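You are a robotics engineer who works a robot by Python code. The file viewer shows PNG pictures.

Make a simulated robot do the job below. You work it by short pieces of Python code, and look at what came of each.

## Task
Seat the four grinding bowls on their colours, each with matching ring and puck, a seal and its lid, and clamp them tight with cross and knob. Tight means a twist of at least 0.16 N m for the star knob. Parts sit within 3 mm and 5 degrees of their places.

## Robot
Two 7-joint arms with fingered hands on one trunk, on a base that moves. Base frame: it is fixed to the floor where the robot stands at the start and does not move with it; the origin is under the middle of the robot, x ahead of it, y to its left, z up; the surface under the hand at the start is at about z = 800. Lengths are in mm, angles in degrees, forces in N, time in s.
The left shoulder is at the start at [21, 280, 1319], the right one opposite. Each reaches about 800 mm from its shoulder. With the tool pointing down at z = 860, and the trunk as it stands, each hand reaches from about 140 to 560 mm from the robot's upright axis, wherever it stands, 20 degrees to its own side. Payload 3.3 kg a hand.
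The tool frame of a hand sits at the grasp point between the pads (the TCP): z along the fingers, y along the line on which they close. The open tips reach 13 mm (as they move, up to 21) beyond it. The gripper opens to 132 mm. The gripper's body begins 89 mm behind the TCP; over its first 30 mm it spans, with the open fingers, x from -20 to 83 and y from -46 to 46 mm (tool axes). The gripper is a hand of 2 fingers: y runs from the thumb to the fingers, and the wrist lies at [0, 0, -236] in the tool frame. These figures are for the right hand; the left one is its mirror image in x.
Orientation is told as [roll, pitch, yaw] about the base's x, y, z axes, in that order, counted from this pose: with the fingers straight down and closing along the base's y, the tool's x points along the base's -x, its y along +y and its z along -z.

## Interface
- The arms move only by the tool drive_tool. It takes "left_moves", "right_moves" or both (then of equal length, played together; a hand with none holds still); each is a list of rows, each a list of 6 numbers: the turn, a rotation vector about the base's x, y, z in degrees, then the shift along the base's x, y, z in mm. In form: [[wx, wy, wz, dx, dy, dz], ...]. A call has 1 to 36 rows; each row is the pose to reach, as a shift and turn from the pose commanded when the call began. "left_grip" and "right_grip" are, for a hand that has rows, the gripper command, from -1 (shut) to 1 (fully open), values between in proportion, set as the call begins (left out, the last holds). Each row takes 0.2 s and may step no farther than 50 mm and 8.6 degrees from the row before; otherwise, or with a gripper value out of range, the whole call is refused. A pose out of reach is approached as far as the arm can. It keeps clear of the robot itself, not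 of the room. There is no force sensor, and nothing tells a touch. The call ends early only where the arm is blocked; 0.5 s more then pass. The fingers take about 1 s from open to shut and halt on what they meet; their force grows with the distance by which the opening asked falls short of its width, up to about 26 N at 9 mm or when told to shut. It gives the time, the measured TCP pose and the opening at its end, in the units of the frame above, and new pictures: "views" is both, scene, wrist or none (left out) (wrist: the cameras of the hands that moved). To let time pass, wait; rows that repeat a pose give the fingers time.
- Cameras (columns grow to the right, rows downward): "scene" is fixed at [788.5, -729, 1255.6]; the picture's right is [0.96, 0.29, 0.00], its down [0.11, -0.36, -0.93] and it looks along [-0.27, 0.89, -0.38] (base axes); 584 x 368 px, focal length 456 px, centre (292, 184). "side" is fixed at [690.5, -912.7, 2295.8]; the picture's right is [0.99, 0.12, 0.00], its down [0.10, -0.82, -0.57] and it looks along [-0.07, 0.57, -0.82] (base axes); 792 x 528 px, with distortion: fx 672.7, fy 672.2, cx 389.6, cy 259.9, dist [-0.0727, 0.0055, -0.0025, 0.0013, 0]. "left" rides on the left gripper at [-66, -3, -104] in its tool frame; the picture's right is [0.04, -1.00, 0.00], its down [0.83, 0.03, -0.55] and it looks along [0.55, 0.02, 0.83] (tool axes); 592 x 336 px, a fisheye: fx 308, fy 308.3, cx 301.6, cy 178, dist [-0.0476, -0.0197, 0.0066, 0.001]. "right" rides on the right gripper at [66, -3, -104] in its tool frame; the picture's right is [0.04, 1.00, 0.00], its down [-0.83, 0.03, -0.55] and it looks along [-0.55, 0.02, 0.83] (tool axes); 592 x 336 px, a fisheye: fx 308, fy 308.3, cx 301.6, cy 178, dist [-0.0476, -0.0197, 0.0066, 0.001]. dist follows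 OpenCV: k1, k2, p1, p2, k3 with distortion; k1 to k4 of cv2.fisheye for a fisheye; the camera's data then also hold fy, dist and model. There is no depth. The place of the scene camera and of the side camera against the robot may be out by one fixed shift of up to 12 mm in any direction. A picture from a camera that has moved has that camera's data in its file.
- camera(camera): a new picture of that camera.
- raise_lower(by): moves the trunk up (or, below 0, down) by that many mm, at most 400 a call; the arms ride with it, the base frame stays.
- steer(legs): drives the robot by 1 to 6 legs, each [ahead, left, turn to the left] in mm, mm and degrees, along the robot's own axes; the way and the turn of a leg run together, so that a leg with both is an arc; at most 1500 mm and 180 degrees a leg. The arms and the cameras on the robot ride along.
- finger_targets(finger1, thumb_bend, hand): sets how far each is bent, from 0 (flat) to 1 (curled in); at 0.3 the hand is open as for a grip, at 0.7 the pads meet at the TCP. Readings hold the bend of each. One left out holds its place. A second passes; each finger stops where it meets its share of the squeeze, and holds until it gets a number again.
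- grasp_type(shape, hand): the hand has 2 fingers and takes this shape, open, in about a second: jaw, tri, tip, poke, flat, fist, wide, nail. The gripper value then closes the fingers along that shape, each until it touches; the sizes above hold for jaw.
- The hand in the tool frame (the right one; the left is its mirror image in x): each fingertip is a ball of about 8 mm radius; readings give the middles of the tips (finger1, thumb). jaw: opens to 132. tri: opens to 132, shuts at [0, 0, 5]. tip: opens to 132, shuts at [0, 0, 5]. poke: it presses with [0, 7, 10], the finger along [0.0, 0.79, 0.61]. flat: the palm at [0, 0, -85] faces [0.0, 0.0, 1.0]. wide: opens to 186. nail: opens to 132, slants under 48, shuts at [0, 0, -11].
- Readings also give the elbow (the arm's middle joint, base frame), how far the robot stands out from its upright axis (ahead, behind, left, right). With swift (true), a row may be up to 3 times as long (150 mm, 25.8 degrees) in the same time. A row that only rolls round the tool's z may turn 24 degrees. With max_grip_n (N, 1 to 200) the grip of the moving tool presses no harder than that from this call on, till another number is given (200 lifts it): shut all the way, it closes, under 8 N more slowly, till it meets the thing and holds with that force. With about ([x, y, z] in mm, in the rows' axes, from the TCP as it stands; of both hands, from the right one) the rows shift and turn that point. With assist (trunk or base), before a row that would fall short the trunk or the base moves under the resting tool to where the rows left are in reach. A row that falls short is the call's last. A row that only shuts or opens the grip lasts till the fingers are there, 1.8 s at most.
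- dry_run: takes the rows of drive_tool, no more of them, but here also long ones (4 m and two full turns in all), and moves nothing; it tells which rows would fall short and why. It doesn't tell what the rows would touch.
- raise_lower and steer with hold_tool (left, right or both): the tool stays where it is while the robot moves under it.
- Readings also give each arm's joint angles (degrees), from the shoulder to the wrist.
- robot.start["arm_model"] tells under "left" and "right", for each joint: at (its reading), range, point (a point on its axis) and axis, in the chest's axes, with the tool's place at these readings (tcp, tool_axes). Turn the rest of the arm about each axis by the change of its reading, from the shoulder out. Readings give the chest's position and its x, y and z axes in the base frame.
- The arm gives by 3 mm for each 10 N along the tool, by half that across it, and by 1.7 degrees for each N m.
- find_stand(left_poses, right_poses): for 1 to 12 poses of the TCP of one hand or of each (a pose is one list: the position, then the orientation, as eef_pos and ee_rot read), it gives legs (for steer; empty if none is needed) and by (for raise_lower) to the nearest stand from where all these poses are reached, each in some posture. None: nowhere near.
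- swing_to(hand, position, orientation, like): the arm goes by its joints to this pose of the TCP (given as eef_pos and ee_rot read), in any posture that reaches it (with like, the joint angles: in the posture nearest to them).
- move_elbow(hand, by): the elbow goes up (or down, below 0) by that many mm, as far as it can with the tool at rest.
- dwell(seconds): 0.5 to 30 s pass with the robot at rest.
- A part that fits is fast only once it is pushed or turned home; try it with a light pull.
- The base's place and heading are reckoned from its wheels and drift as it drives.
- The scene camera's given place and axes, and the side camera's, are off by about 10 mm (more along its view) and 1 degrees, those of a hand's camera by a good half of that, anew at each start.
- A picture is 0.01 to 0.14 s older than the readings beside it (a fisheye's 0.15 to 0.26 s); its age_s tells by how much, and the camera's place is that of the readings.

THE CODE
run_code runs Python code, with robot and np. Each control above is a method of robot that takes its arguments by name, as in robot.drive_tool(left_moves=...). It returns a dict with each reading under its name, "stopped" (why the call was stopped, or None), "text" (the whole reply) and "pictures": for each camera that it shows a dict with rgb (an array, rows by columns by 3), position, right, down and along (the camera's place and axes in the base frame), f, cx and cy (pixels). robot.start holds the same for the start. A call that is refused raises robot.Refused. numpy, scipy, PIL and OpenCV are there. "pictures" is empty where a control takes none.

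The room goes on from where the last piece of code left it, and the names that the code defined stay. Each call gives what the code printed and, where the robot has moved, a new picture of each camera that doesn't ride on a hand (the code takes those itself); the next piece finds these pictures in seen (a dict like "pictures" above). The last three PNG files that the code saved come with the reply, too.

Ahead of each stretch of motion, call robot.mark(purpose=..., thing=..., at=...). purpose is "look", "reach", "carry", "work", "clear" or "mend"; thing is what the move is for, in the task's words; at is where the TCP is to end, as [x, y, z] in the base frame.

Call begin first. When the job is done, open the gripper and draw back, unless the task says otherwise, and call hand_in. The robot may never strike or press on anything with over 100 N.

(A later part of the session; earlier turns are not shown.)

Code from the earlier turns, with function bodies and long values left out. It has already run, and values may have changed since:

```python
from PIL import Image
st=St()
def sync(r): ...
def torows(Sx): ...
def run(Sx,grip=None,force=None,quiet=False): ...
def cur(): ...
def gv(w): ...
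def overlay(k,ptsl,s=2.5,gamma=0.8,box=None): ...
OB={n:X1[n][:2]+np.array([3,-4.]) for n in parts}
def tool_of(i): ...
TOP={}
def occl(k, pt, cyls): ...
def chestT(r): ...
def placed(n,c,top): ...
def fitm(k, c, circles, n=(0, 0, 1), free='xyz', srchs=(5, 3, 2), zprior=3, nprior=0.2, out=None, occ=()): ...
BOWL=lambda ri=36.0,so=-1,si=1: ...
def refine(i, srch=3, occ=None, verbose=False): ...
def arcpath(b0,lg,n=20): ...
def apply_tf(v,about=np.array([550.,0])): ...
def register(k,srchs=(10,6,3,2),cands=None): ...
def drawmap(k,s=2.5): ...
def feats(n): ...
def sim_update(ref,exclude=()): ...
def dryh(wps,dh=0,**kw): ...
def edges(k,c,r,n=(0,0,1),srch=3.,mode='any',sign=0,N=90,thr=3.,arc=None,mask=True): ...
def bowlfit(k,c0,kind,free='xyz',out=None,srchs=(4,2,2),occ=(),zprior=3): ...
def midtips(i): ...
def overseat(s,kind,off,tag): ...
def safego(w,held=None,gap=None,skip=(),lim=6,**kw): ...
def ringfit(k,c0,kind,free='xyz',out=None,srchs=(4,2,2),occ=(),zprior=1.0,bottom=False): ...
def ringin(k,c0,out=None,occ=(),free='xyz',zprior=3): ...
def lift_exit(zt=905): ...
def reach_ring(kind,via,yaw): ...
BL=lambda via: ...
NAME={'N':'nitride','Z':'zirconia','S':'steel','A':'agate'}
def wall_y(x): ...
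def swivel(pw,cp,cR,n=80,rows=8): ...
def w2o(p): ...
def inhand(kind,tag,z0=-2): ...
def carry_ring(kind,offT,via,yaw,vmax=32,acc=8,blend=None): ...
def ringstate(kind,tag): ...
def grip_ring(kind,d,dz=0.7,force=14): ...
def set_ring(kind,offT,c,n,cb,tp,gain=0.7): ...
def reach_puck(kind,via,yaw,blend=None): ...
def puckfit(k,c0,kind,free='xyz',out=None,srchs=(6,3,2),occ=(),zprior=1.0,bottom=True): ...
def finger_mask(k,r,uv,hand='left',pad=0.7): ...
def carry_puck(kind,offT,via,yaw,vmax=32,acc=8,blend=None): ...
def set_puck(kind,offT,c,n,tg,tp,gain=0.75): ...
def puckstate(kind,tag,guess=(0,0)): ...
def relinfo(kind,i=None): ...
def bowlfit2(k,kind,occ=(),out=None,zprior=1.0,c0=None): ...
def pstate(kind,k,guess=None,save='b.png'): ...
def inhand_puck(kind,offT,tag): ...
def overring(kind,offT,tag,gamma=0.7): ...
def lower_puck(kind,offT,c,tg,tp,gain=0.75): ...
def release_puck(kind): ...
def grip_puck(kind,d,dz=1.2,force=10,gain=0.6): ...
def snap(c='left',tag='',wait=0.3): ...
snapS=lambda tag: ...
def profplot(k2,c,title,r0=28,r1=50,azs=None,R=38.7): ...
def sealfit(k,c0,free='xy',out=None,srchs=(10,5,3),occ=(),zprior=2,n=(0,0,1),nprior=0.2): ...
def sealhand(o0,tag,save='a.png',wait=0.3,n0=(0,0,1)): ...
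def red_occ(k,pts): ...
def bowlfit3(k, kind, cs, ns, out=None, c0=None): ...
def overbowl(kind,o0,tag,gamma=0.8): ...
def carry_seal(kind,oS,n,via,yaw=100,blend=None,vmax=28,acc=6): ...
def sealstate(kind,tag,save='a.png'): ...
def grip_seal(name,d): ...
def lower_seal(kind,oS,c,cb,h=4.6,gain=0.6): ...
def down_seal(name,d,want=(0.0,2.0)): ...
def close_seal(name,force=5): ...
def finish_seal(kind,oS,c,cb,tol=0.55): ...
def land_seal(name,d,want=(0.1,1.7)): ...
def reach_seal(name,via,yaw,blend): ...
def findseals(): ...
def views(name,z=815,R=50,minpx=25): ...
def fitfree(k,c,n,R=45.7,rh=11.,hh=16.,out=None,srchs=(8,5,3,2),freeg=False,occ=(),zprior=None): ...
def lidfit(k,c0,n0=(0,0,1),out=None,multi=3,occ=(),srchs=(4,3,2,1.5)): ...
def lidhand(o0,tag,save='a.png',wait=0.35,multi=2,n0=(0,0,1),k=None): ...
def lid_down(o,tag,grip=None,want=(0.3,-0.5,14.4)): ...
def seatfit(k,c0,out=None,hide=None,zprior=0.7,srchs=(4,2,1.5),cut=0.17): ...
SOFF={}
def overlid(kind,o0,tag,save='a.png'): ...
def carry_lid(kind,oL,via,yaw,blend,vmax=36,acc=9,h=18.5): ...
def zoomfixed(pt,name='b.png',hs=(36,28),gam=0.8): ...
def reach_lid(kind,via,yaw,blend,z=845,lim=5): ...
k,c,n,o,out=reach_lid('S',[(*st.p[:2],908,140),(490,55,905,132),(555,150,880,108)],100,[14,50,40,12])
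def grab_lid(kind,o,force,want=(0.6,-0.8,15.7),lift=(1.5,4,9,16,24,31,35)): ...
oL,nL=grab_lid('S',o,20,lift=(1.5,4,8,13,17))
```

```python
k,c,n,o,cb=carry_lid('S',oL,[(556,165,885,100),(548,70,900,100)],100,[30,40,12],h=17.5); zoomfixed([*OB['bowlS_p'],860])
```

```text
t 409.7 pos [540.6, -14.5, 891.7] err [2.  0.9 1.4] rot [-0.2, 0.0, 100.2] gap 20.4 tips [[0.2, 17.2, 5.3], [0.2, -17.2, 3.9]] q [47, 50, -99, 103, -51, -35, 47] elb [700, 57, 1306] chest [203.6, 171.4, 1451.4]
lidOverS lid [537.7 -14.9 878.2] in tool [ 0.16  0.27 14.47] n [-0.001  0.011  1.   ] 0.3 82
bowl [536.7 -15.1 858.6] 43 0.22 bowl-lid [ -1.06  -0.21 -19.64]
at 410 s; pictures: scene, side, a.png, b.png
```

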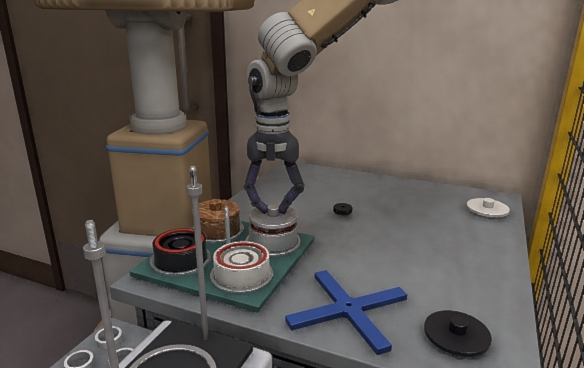

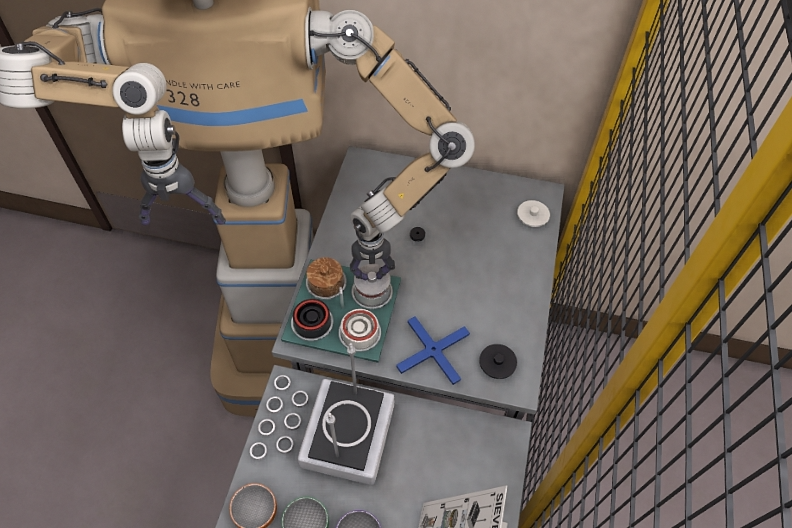

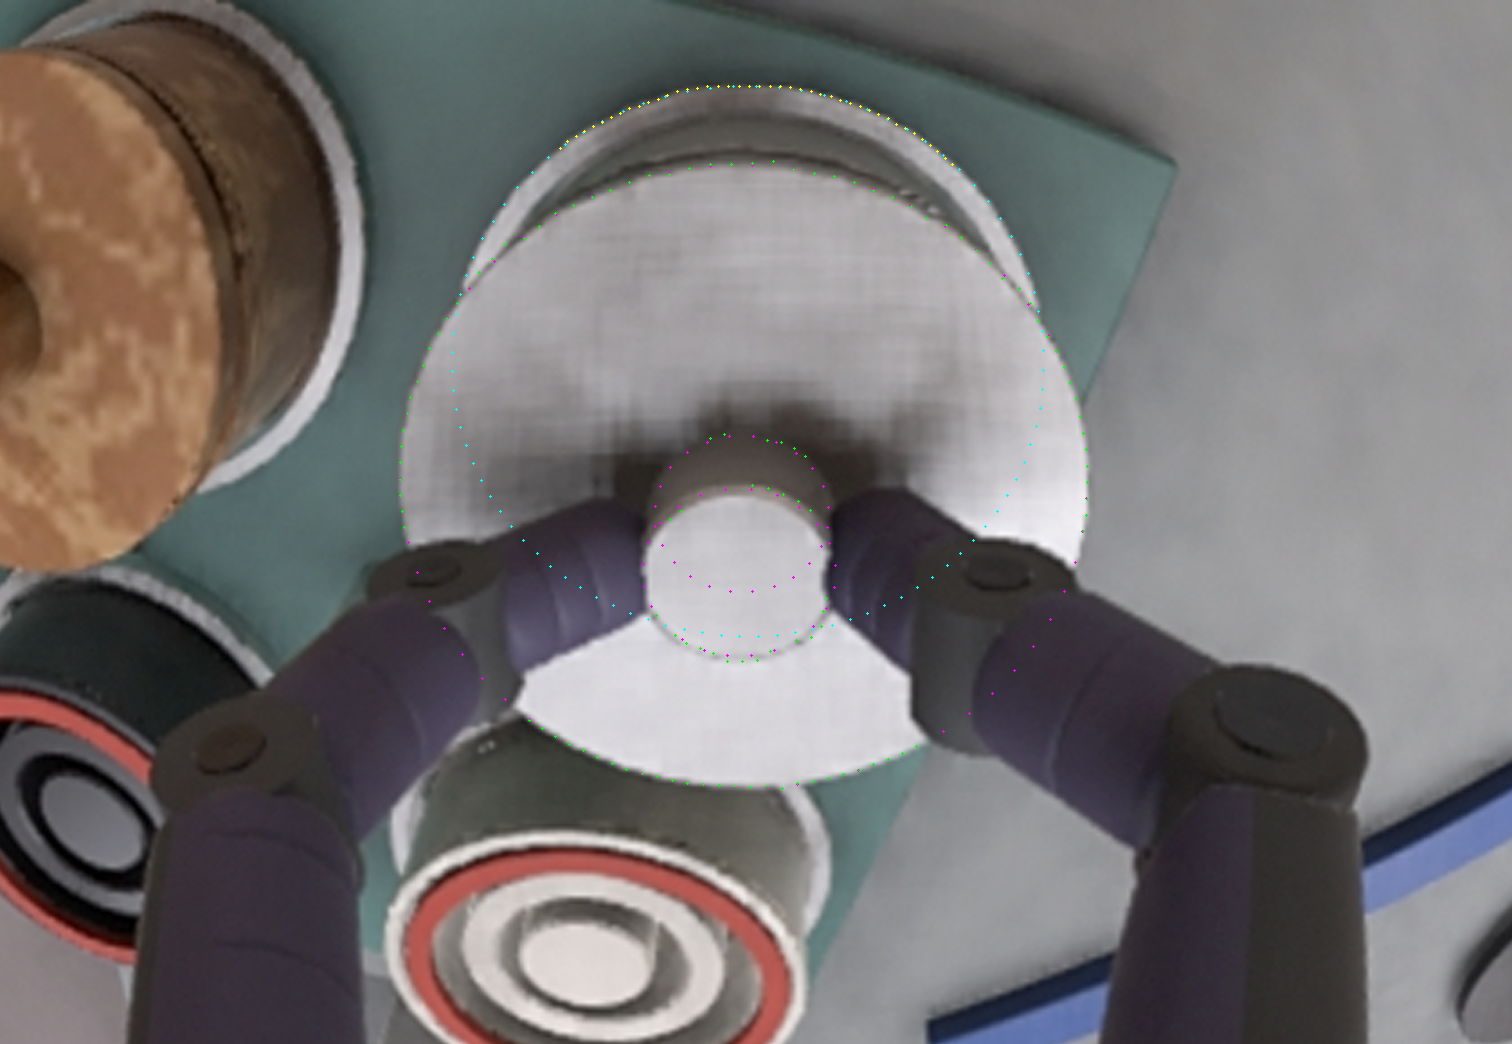

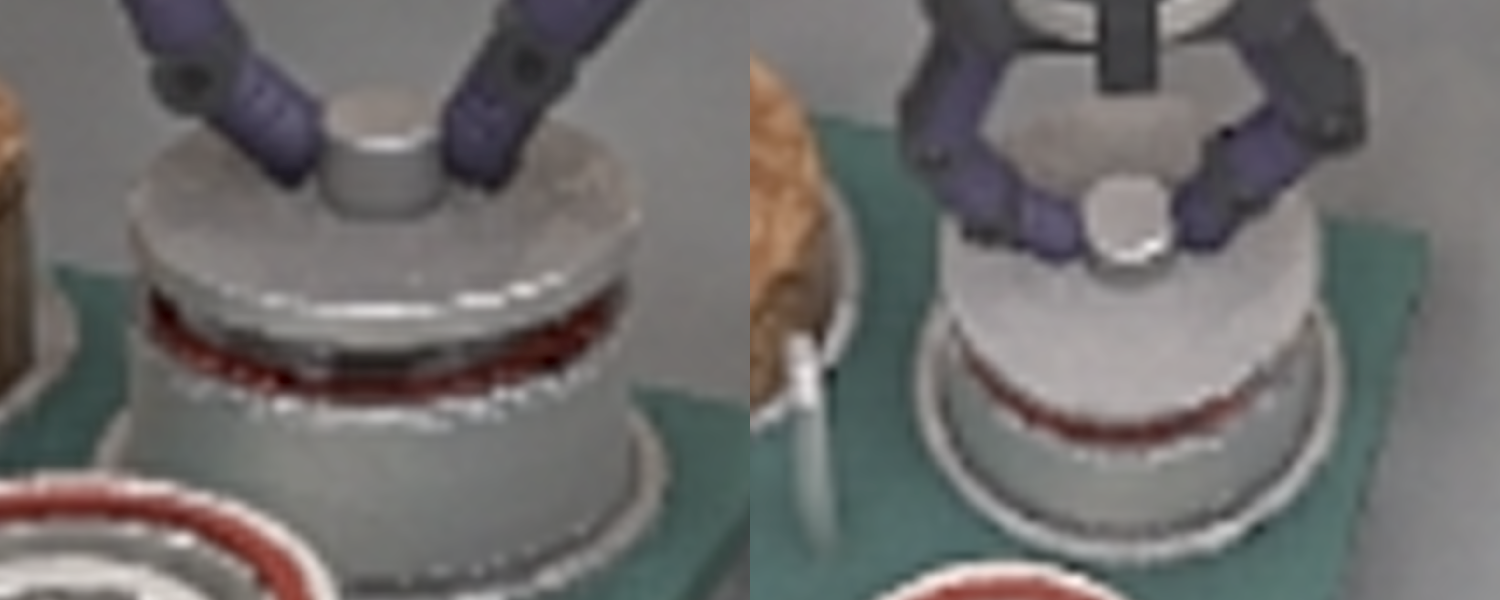

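```python
def seat_lid(kind,o,c,cb,tol=0.9):
    d=cb-c; assert np.linalg.norm(d[:2])<7 and -26<d[2]<-12
    run([cur()+[*(0.7*d[:2]*g),f*(d[2]+13.8),0,0,0] for f,g in ((0.55,0.8),(1.0,1))])
    k,c,n,o,cb=overlid(kind,o,'lidIn'+kind); d=cb-c
    for it in range(2):
        if np.linalg.norm(d[:2])<tol: break
        assert np.linalg.norm(d[:2])<3.5
        run([cur()+[*(0.8*d[:2]),0,0,0,0]]); k,c,n,o,cb=overlid(kind,o,'lidIn'+kind); d=cb-c
    if np.linalg.norm(d[:2])>tol+0.3: print('not centred'); return k,c,n,o,cb
    dz=d[2]+8.0-2.4
    run([cur()+[*(0.4*d[:2]),f*dz,0,0,0] for f in (0.28,0.56,0.78,0.92,1.0)])
    r_=overlid(kind,o,'lidPress'+kind); zoomfixed([*OB['bowl'+kind+'_p'],860]); return r_
def rel_lid(kind,o):
    robot.mark(purpose='clear',thing=NAME[kind]+' lid',at=[*st.p[:2],908])
    run([cur()+[0,0,2.0,0,0,0]],grip=gv(40),force=200); TOP['bowl'+kind+'_p']=883
    k=snap(tag='lidRel'+kind,wait=0.7); tp,tR=tool_of(k.id); out=[]
    c,n,e,sc=lidfit(k,tp+tR@o,out=out,multi=1.5); cs,N,e2=seatfit(k,OB['bowl'+kind+'_p']-SOFF[kind],out=out,hide=c,zprior=0.05,srchs=(7,3,1.5)); cb=np.r_[cs[:2]+SOFF[kind],858.6]
    print('released: lid',c.round(1),'n',n.round(3),'bowl-lid',(cb-c).round(2),e,e2)
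    Image.fromarray(overlay(k,out,s=3.6,box=(90,0,510,290))).save('a.png'); zoomfixed([*OB['bowl'+kind+'_p'],860])
k,c,n,o,cb=seat_lid('S',o,c,cb)
```

```text
t 410.5 pos [539.3, -14.3, 886.3] err [1.5 1.2 1.9] rot [-0.2, 0.0, 100.1] gap 20.4 tips [[0.2, 17.2, 5.3], [0.2, -17.2, 3.9]] q [46, 49, -100, 102, -50, -35, 46] elb [699, 60, 1304] chest [203.7, 171.3, 1451.4]
lidInS lid [538.6 -14.6 871.4] in tool [ 0.21  0.19 14.55] n [0.001 0.016 1.   ] 0.27 83
bowl [537.  -15.  858.6] 42 0.32 bowl-lid [ -1.52  -0.39 -12.81]
t 411.1 pos [537.3, -14.5, 885.1] err [0.7 1.4 0.7] rot [-0.2, 0.0, 100.2] gap 20.4 tips [[0.2, 17.2, 5.3], [0.2, -17.2, 3.9]] q [46, 49, -100, 102, -50, -36, 47] elb [698, 57, 1301] chest [203.6, 171.3, 1451.4]
lidInS lid [537.8 -15.  871.3] in tool [ 0.21  0.16 14.38] n [0.    0.014 1.   ] 0.27 85
bowl [537.6 -14.9 858.6] 42 0.29 bowl-lid [ -0.16   0.1  -12.67]
t 412.4 pos [535.6, -15.7, 879.7] err [-0.9  0.1  2.3] rot [-0.2, 0.0, 100.2] gap 20.4 tips [[0.2, 17.9, 4.0], [0.2, -17.2, 3.9]] q [46, 48, -100, 100, -49, -35, 46] elb [695, 56, 1298] chest [203.5, 171.6, 1451.4]
lidPressS lid [535.3 -16.5 865.3] in tool [ 0.15  0.1  14.02] n [0.013 0.008 1.   ] 0.39 71
bowl [536.2 -15.4 858.6] 41 0.27 bowl-lid [ 0.95  1.14 -6.73]
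at 412 s; pictures: scene, side, a.png, b.png
```

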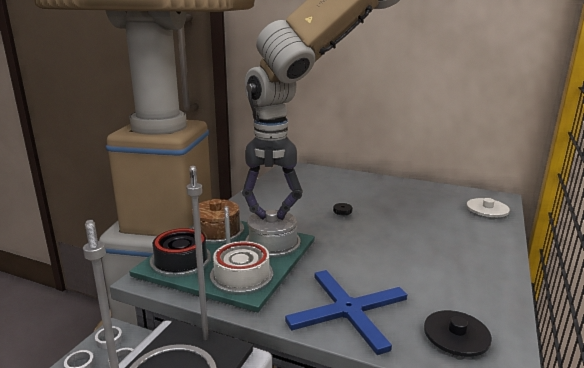

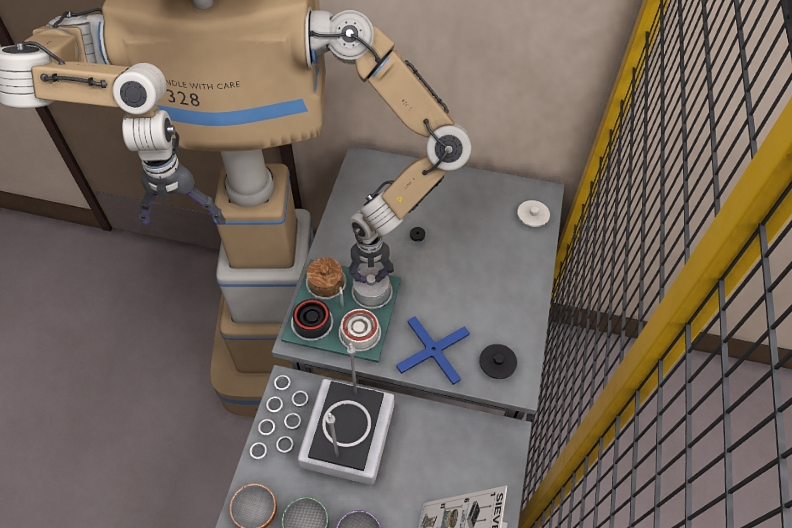

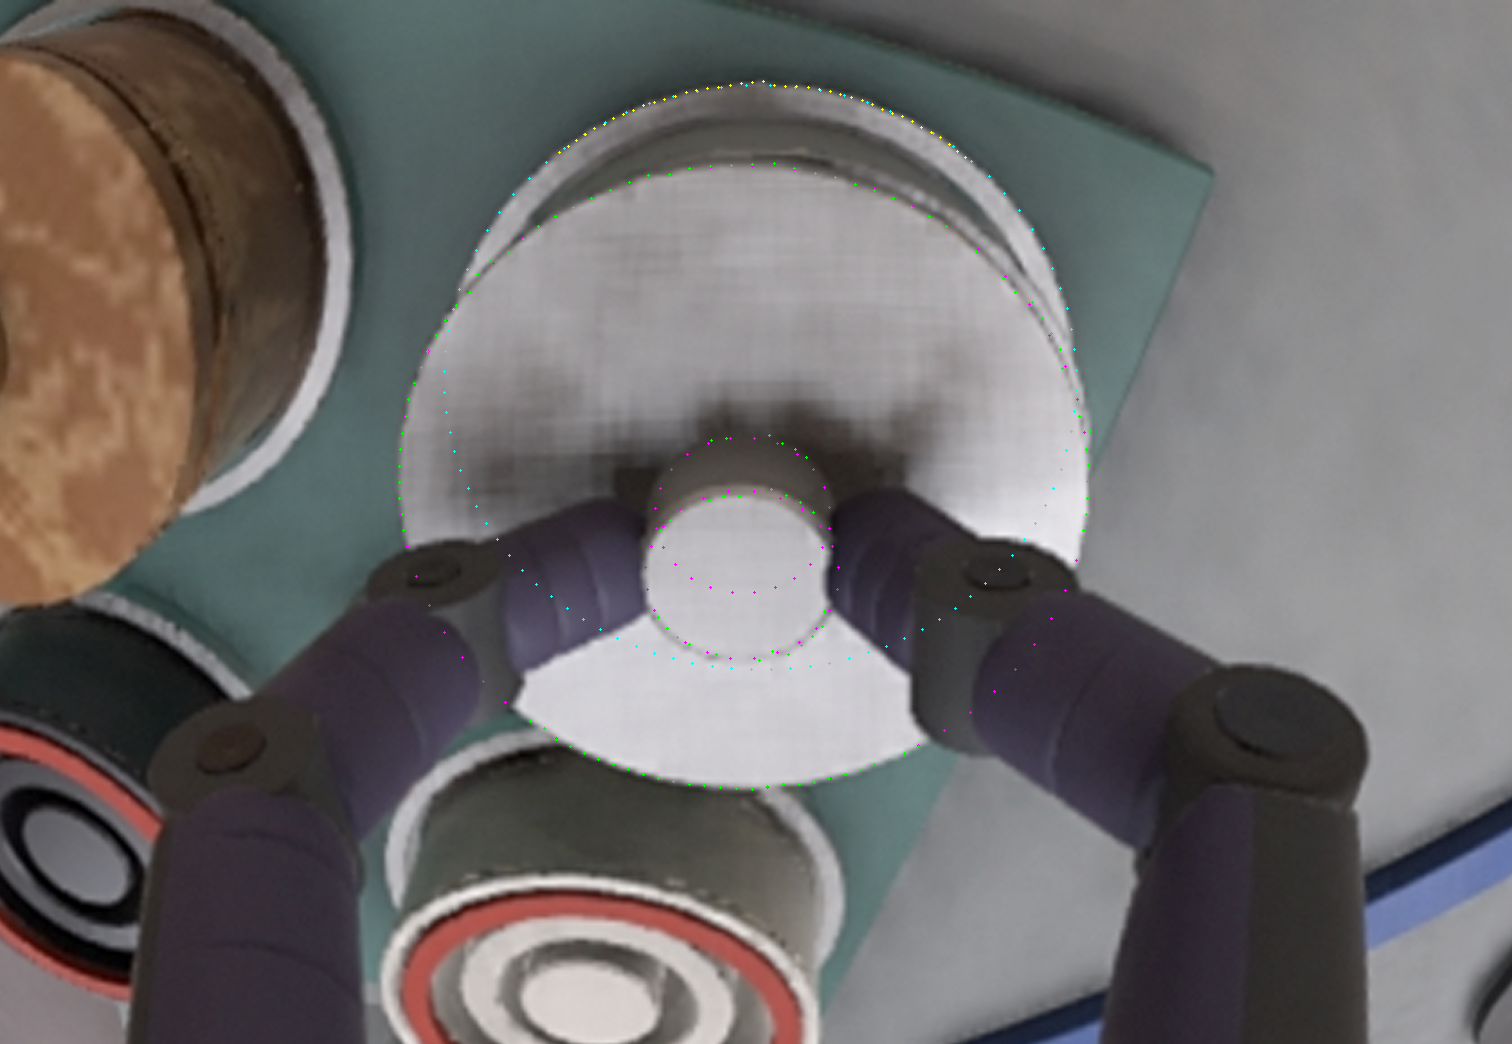

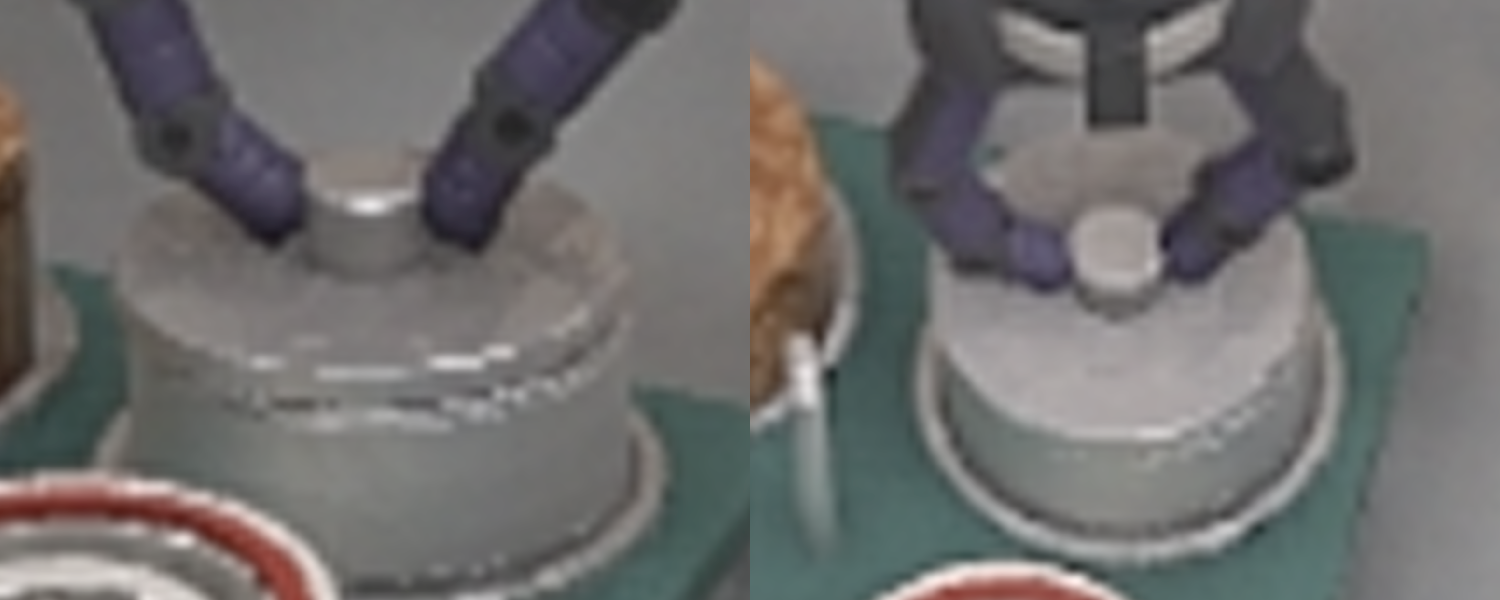

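```python
run([cur()+[0.5,0.4,1.2,0,0,0],cur()+[1.3,1.0,1.4,0,0,0]])
k,c,n,o,cb=overlid('S',o,'lidPress2S'); zoomfixed([*OB['bowlS_p'],860])
```

```text
t 413.2 pos [538.4, -14.1, 879.9] err [0.6 0.7 1.1] rot [-0.2, 0.0, 100.2] gap 20.4 tips [[0.6, 17.4, 5.9], [0.2, -17.2, 3.9]] q [46, 49, -100, 101, -49, -35, 45] elb [693, 59, 1299] chest [203.7, 171.4, 1451.4]
lidPress2S lid [538.6 -14.  865.6] in tool [ 0.18  0.12 14.23] n [0.015 0.009 1.   ] 0.34 79
bowl [537.5 -14.2 858.6] 43 0.26 bowl-lid [-1.13 -0.16 -7.05]
at 413 s; pictures: scene, side, a.png, b.png
```

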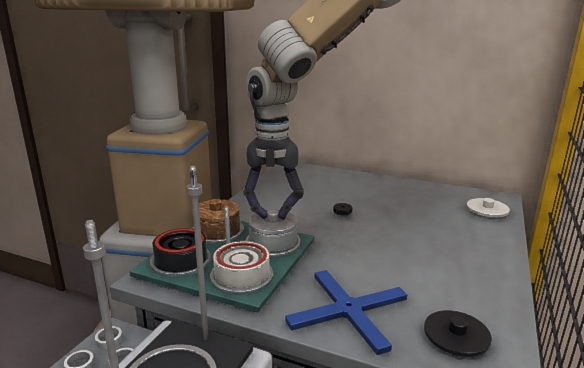

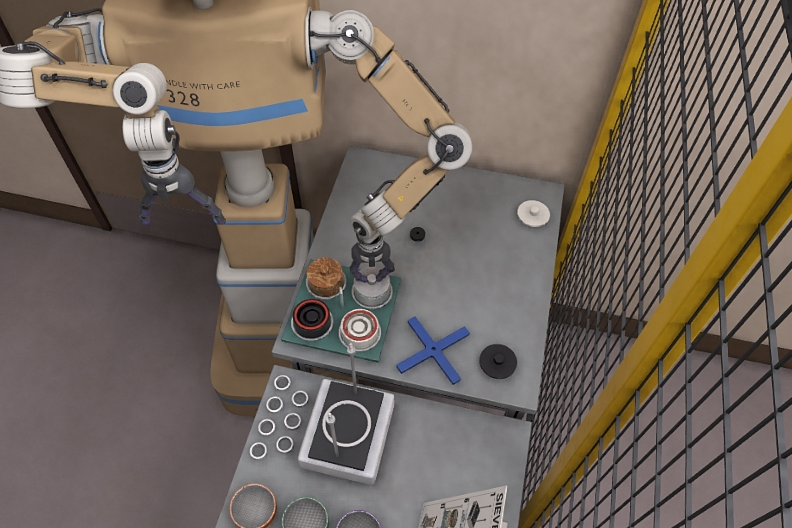

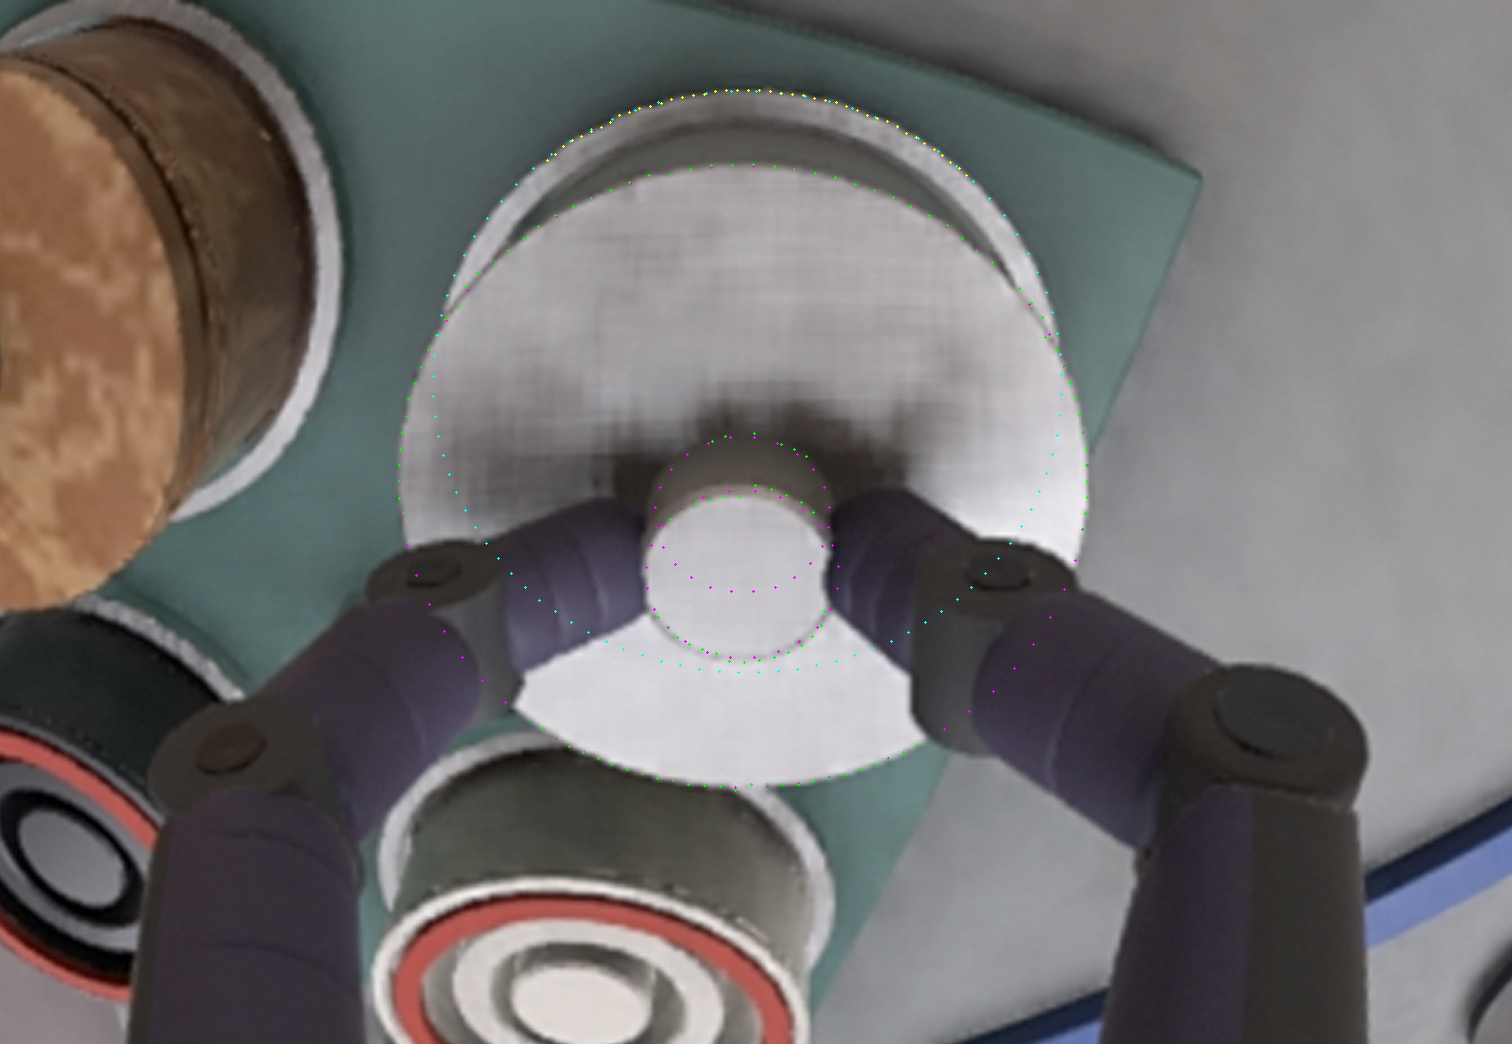

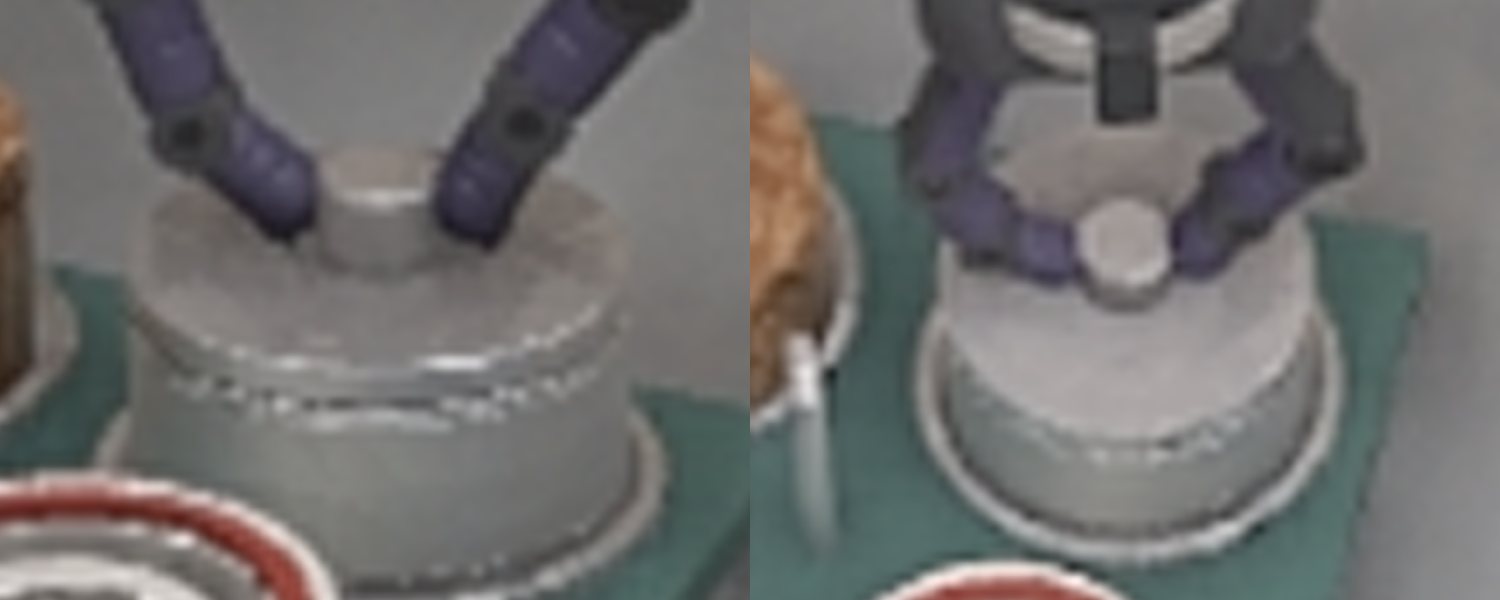

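```python
def rel_lid(kind,o,up=2.0):
    robot.mark(purpose='clear',thing=NAME[kind]+' lid',at=[*st.p[:2],908])
    run([cur()+[0,0,up,0,0,0]],grip=gv(40),force=200); TOP['bowl'+kind+'_p']=883
    k=snap(tag='lidRel'+kind,wait=0.7); tp,tR=tool_of(k.id); out=[]
    c,n,e,sc=lidfit(k,tp+tR@o,out=out,multi=1.5); cs,N,e2=seatfit(k,OB['bowl'+kind+'_p']-SOFF[kind],out=out,hide=c,zprior=0.05,srchs=(7,3,1.5)); cb=np.r_[cs[:2]+SOFF[kind],858.6]
    print('released: lid',c.round(1),'n',n.round(3),'bowl-lid',(cb-c).round(2),e,e2)
    Image.fromarray(overlay(k,out,s=3.6,box=(90,0,510,290))).save('a.png'); zoomfixed([*OB['bowl'+kind+'_p'],860])
rel_lid('S',o,up=0.8)
```

```text
t 414.3 pos [537.6, -15.0, 881.3] err [-0.2 -0.2  1.7] rot [-0.2, 0.0, 100.2] gap 41.5 tips [[0.1, 27.6, 5.1], [-0.1, -27.5, 4.2]] q [46, 49, -100, 101, -49, -35, 45] elb [693, 59, 1299] chest [203.2, 171.7, 1451.4]
released: lid [538.3 -14.  865.4] n [0.008 0.01  1.   ] bowl-lid [-0.49 -0.78 -6.83] 0.36 0.18
at 414 s; pictures: scene, side, a.png, b.png
```

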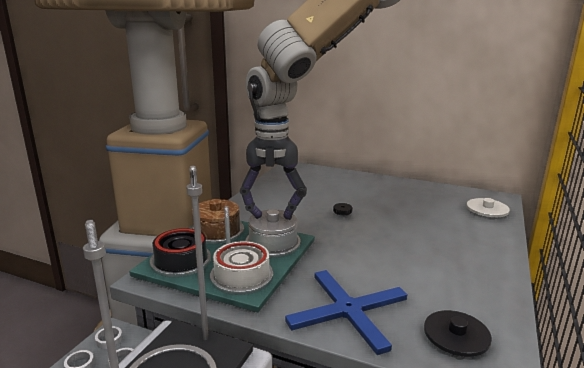

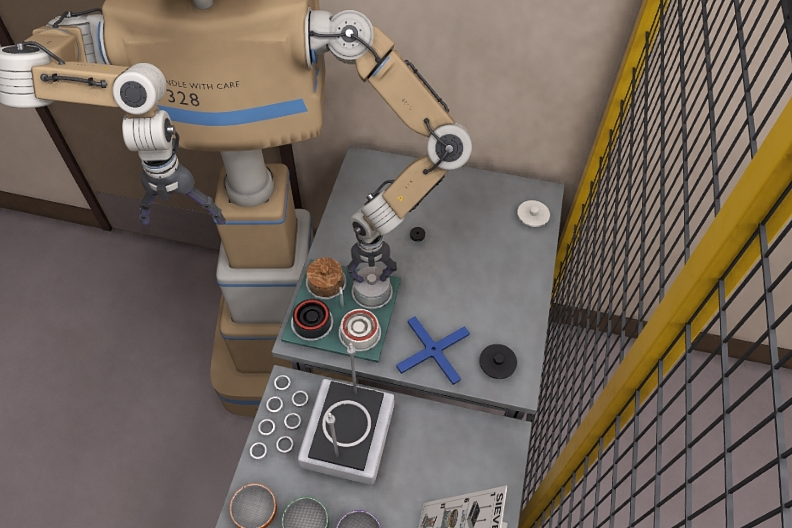

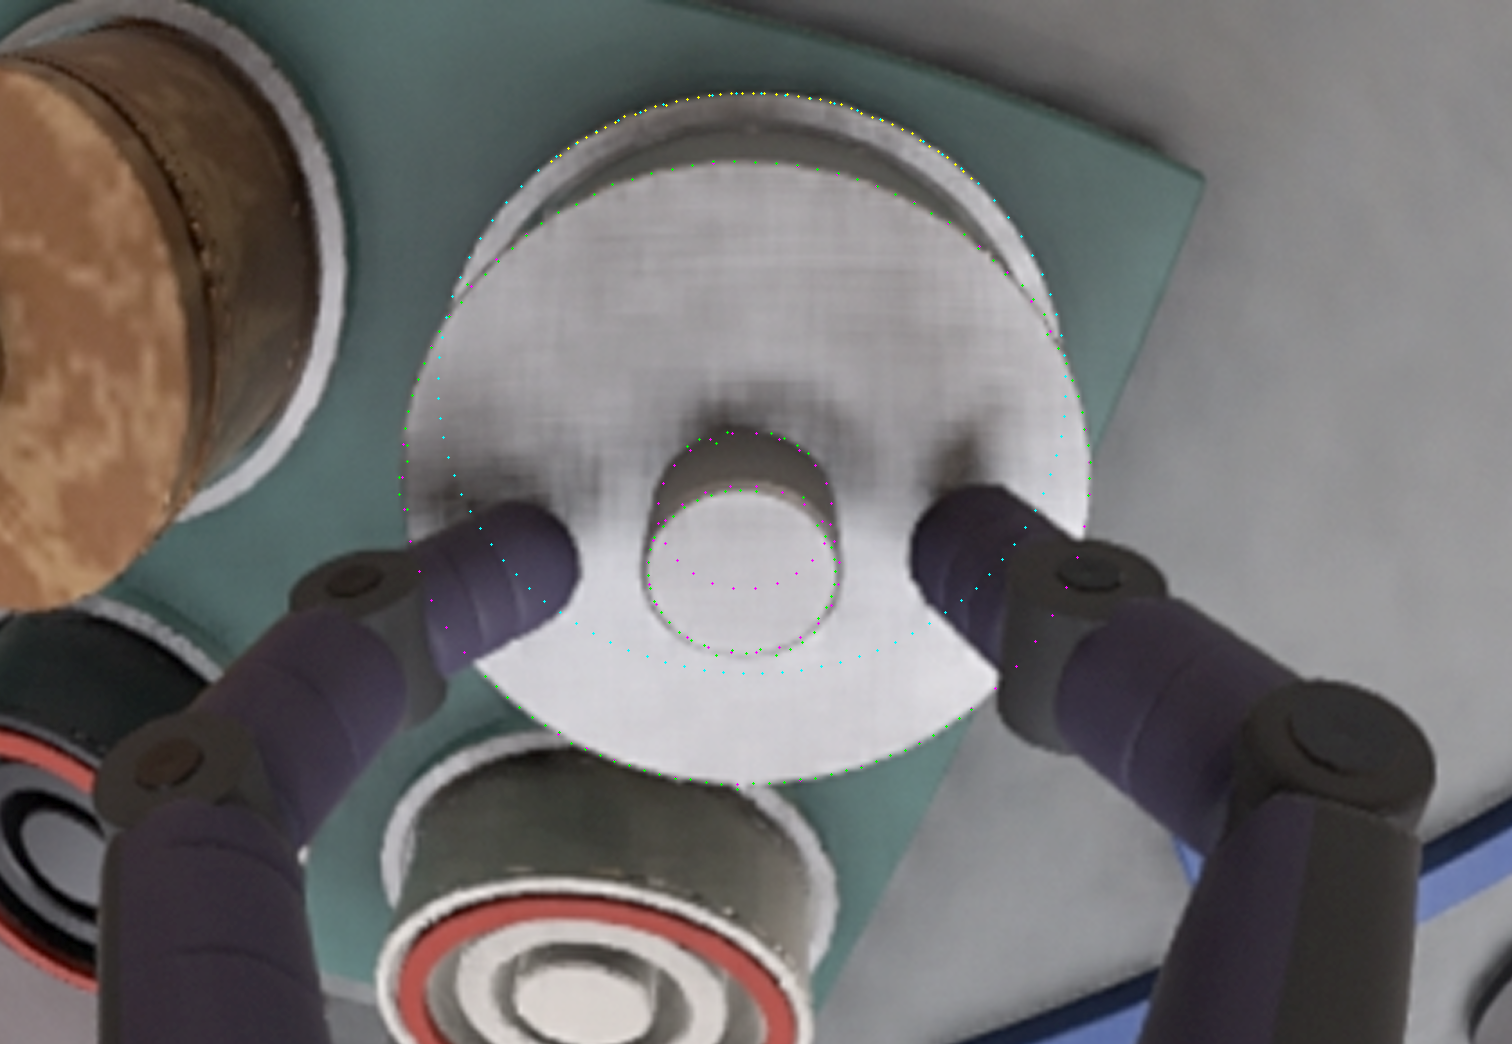

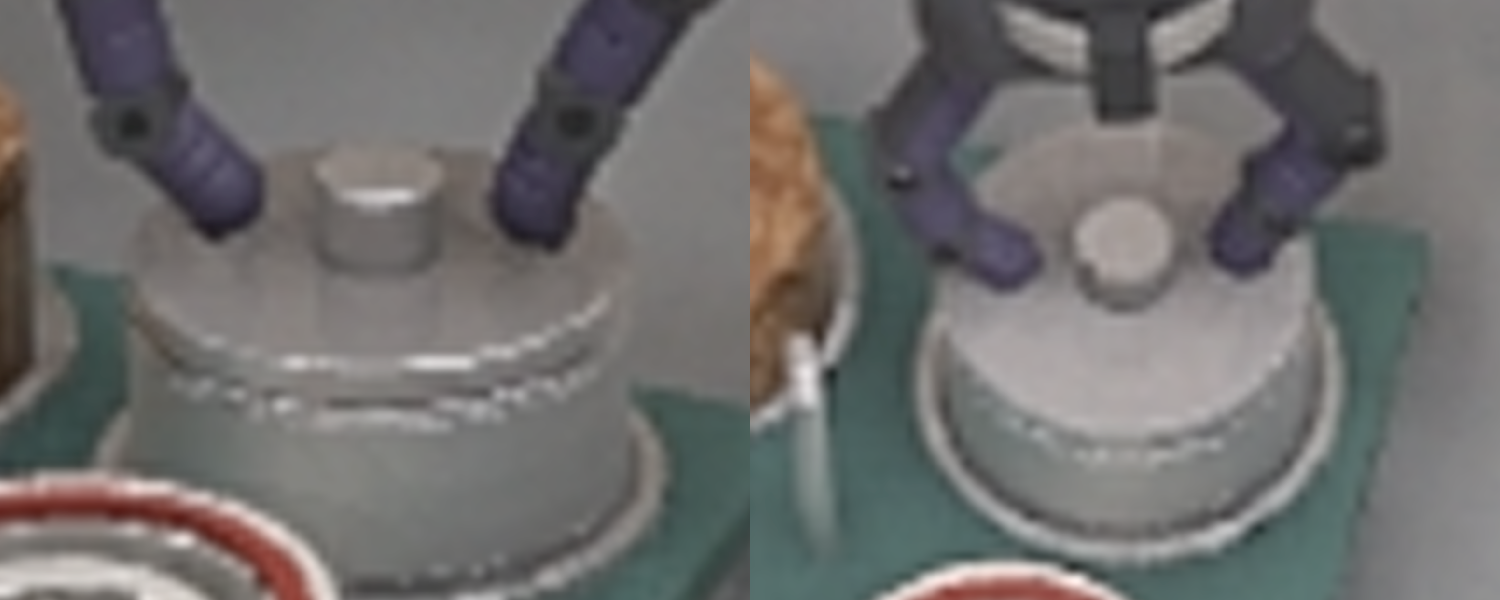

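```python
pZ,pN=OB['lidZ'],OB['lidN']; bZ,bN=OB['bowlZ_p'],OB['bowlN_p']
def dry2(pts,H,yaw0=100,show=False):
    # pts absolute at trunk height H; emulate from the present trunk
    dh=st.r['chest position'][2]-H
    W=[(*st.p[:2],912,st.yaw),(640,0,920+dh*0.6,st.yaw)]+[(w[0],w[1],w[2]+dh,*w[3:]) for w in pts]
    W=[np.r_[w,[0]*(6-len(w))] for w in W]; L=[cur()]+W; Sx=[]
    seg=[max(np.linalg.norm((b-a)[:3]),3*abs((b-a)[3])) for a,b in zip(L[:-1],L[1:])]; nn=np.maximum(1,np.floor(np.array(seg)/sum(seg)*(36-len(seg)*0.8))).astype(int)
    for a,b,m in zip(L[:-1],L[1:],nn): Sx+=[a+(b-a)*(j+1)/m for j in range(m)]
    Sx=np.array(Sx); r=robot.dry_run(left_moves=torows(Sx)); t=r['text'].split('\n')[0]
    if 'every row' not in t: print(np.round(Sx[:,:4]-[0,0,dh,0]).astype(int).tolist())
    return t
for H in (1270,1235,1215):
    print(H,'Z:',dry2([(*pZ,846,100),(*pZ,826,100),(*pZ,860,100),(750,-20,900,100),(620,-135,902,100),(*bZ,902,100),(*bZ,878,100),(*bZ,910,100)],H))
    print(H,'N:',dry2([(*pN,846,100),(*pN,826,100),(*pN,860,100),(620,-170,920,100),(480,-160,920,100),(*bN,918,100),(*bN,878,100),(*bN,912,100)],H))
```

```text
[[538, -15, 731, 100], [572, -10, 770, 100], [606, -5, 808, 100], [640, 0, 847, 100], [680, 37, 847, 100], [721, 73, 847, 100], [761, 110, 847, 100], [802, 146, 847, 100], [842, 183, 847, 100], [883, 219, 846, 100], [923, 256, 846, 100], [964, 292, 846, 100], [964, 292, 826, 100], [964, 292, 860, 100], [933, 248, 866, 100], [903, 203, 871, 100], [872, 159, 877, 100], [842, 114, 883, 100], [811, 69, 889, 100], [781, 25, 894, 100], [750, -20, 900, 100], [707, -58, 901, 100], [663, -97, 901, 100], [620, -135, 902, 100], [521, -139, 902, 100], [521, -139, 878, 100], [521, -139, 910, 100]]
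1270 Z: left hand would fall short: row 25, 26, 27 (row 25: joint 1, 2 at its end (1 is at the shoulder); short by 24.0 mm and 0.0 degrees; another posture of the arm reaches the last pose; with assist the robot looks for a place from which the rows are in reach)
[[538, -15, 731, 100], [563, -11, 760, 100], [589, -7, 789, 100], [614, -4, 818, 100], [640, 0, 847, 100], [672, -26, 847, 100], [705, -51, 847, 100], [737, -77, 847, 100], [769, -103, 847, 100], [802, -129, 846, 100], [834, -154, 846, 100], [866, -180, 846, 100], [866, -180, 826, 100], [866, -180, 860, 100], [825, -178, 870, 100], [784, -177, 880, 100], [743, -175, 890, 100], [702, -173, 900, 100], [661, -172, 910, 100], [620, -170, 920, 100], [573, -167, 920, 100], [527, -163, 920, 100], [480, -160, 920, 100], [439, -141, 919, 100], [398, -122, 918, 100], [398, -122, 878, 100], [398, -122, 912, 100]]
1270 N: left hand would fall short: row 12, 13, 14 (row 12: joint 3 at its end (1 is at the shoulder); short by 17.0 mm and 0.0 degrees; another posture of the arm reaches the last pose; with assist the robot looks for a place from which the rows are in reach)
1235 Z: every row is in reach
[[538, -15, 696, 100], [563, -11, 730, 100], [589, -7, 765, 100], [614, -4, 799, 100], [640, 0, 833, 100], [672, -26, 835, 100], [705, -51, 837, 100], [737, -77, 839, 100], [769, -103, 841, 100], [802, -129, 842, 100], [834, -154, 844, 100], [866, -180, 846, 100], [866, -180, 826, 100], [866, -180, 860, 100], [825, -178, 870, 100], [784, -177, 880, 100], [743, -175, 890, 100], [702, -173, 900, 100], [661, -172, 910, 100], [620, -170, 920, 100], [573, -167, 920, 100], [527, -163, 920, 100], [480, -160, 920, 100], [439, -141, 919, 100], [398, -122, 918, 100], [398, -122, 878, 100], [398, -122, 912, 100]]
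1235 N: left hand would fall short: row 12, 13, 14 (row 12: joint 3 at its end (1 is at the shoulder); short by 11.0 mm and 0.0 degrees; another posture of the arm reaches the last pose; with assist the robot looks for a place from which the rows are in reach)
1215 Z: every row is in reach
[[538, -15, 676, 100], [563, -11, 713, 100], [589, -7, 751, 100], [614, -4, 788, 100], [640, 0, 825, 100], [672, -26, 828, 100], [705, -51, 831, 100], [737, -77, 834, 100], [769, -103, 837, 100], [802, -129, 840, 100], [834, -154, 843, 100], [866, -180, 846, 100], [866, -180, 826, 100], [866, -180, 860, 100], [825, -178, 870, 100], [784, -177, 880, 100], [743, -175, 890, 100], [702, -173, 900, 100], [661, -172, 910, 100], [620, -170, 920, 100], [573, -167, 920, 100], [527, -163, 920, 100], [480, -160, 920, 100], [439, -141, 919, 100], [398, -122, 918, 100], [398, -122, 878, 100], [398, -122, 912, 100]]
1215 N: left hand would fall short: row 12, 13, 14 (row 12: joint 3 at its end (1 is at the shoulder); short by 11.0 mm and 0.0 degrees; another posture of the arm reaches the last pose; with assist the robot looks for a place from which the rows are in reach)
at 414 s; pictures: scene, side
```

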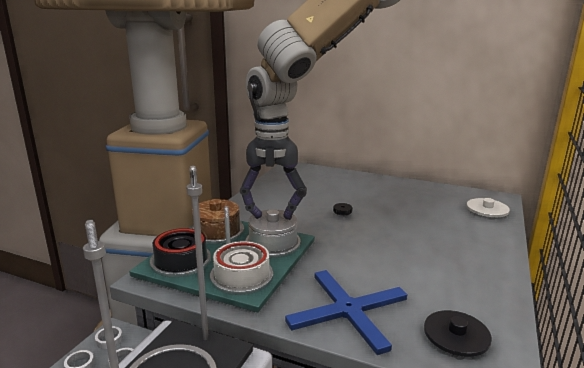

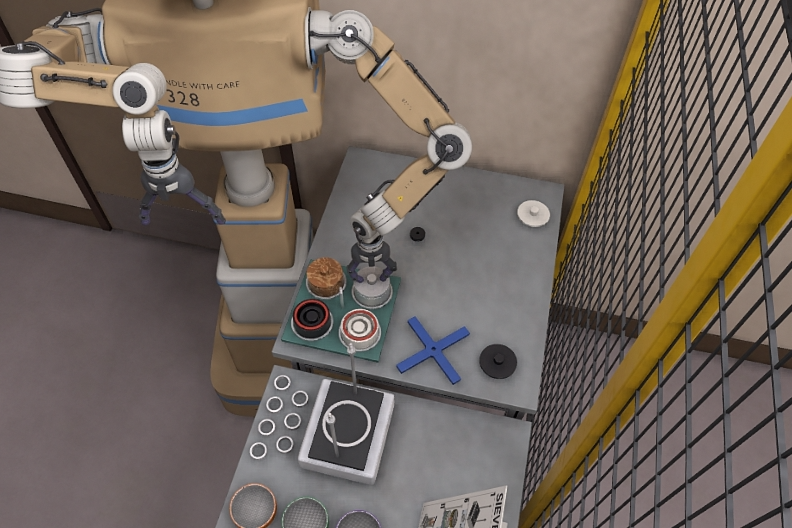

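```python
def dry3(W,verbose=True):
    W=[np.r_[w,[0]*(6-len(w))] for w in W]; L=[cur()]+W; Sx=[]
    seg=[max(np.linalg.norm((b-a)[:3]),3*abs((b-a)[3])) for a,b in zip(L[:-1],L[1:])]; nn=np.maximum(1,np.floor(np.array(seg)/sum(seg)*(36-len(seg)*0.7))).astype(int)
    for a,b,m in zip(L[:-1],L[1:],nn): Sx+=[a+(b-a)*(j+1)/m for j in range(m)]
    Sx=np.array(Sx); r=robot.dry_run(left_moves=torows(Sx)); t=r['text'].split('\n')[0]
    if 'every row' not in t and verbose: print({j+1:tuple(np.round(s[:4]).astype(int).tolist()) for j,s in enumerate(Sx)})
    return t
H0=st.r['chest position'][2]
for dip in (150,170):
  for yw in (100,):
    # after the pick the trunk goes up by `back`
    back=90; dh=dip-back
    W=[(*st.p[:2],912,100),(690,50,920,100),(850,190,845+dip-35,yw),(*pZ,845+dip,yw),(*pZ,826+dip,yw),(800,80,915+dh,yw),(640,-120,905+dh,100),(*bZ,902+dh,100),(*bZ,878+dh,100),(*bZ,910+dh,100)]
    print(dip,yw,dry3(W))
```

```text
150 100 every row is in reach
170 100 every row is in reach
at 414 s; pictures: scene, side
```

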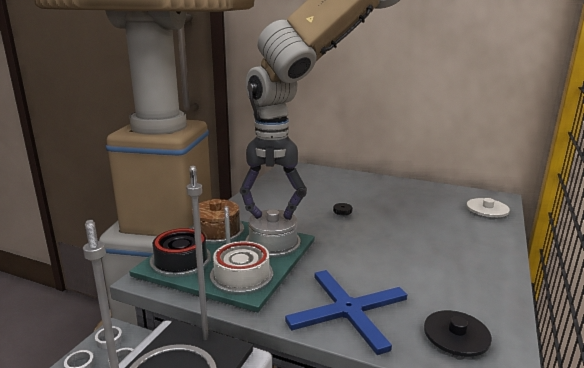

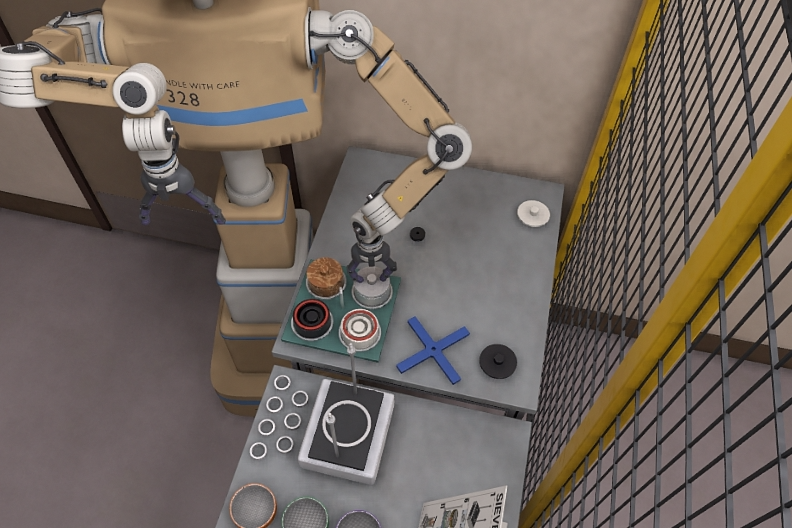

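```python
robot.mark(purpose='reach',thing='zirconia lid',at=[*pZ,828])
dip=150; yw=120
w=[(*st.p[:2],914,100),(690,50,925,102),(850,190,965,112),(*pZ,848+dip,yw)]
safego(w,gap=42,skip=['bowlS_p'],blend=[14,80,80])
r=robot.raise_lower(by=-dip); sync(r); print(st.p,st.yaw,st.tilt,r['chest position'],r['left_joint angles'],r['stopped']); st.yaw=float(yw); st.tilt=np.zeros(2)
k,c,n,o,out=lidhand([0,0,st.p[2]-813],'hoverLidZ',multi=4)
```

```text
t 418.4 pos [966.3, 291.3, 998.0] err [ 2.5 -1.2  0. ] rot [-0.2, -0.1, 120.1] gap 41.5 tips [[0.1, 27.6, 5.1], [-0.1, -27.5, 4.2]] q [-16, 81, -107, 31, 44, 38, 58] elb [759, 243, 1384] chest [205.0, 173.1, 1451.9]
[965.  292.4 849.6] 120.09973819994762 [ 0.23696765 -0.20939494] [204.2, 172.2, 1302.2] [-35.2, 85.0, -74.7, 41.6, 27.1, 40.5, 41.1] None
hoverLidZ lid [963.4 293.  813.7] in tool [-0.08  1.1  34.41] n [ 0.006 -0.012  1.   ] 0.41 89
at 421 s; pictures: scene, side, a.png
```

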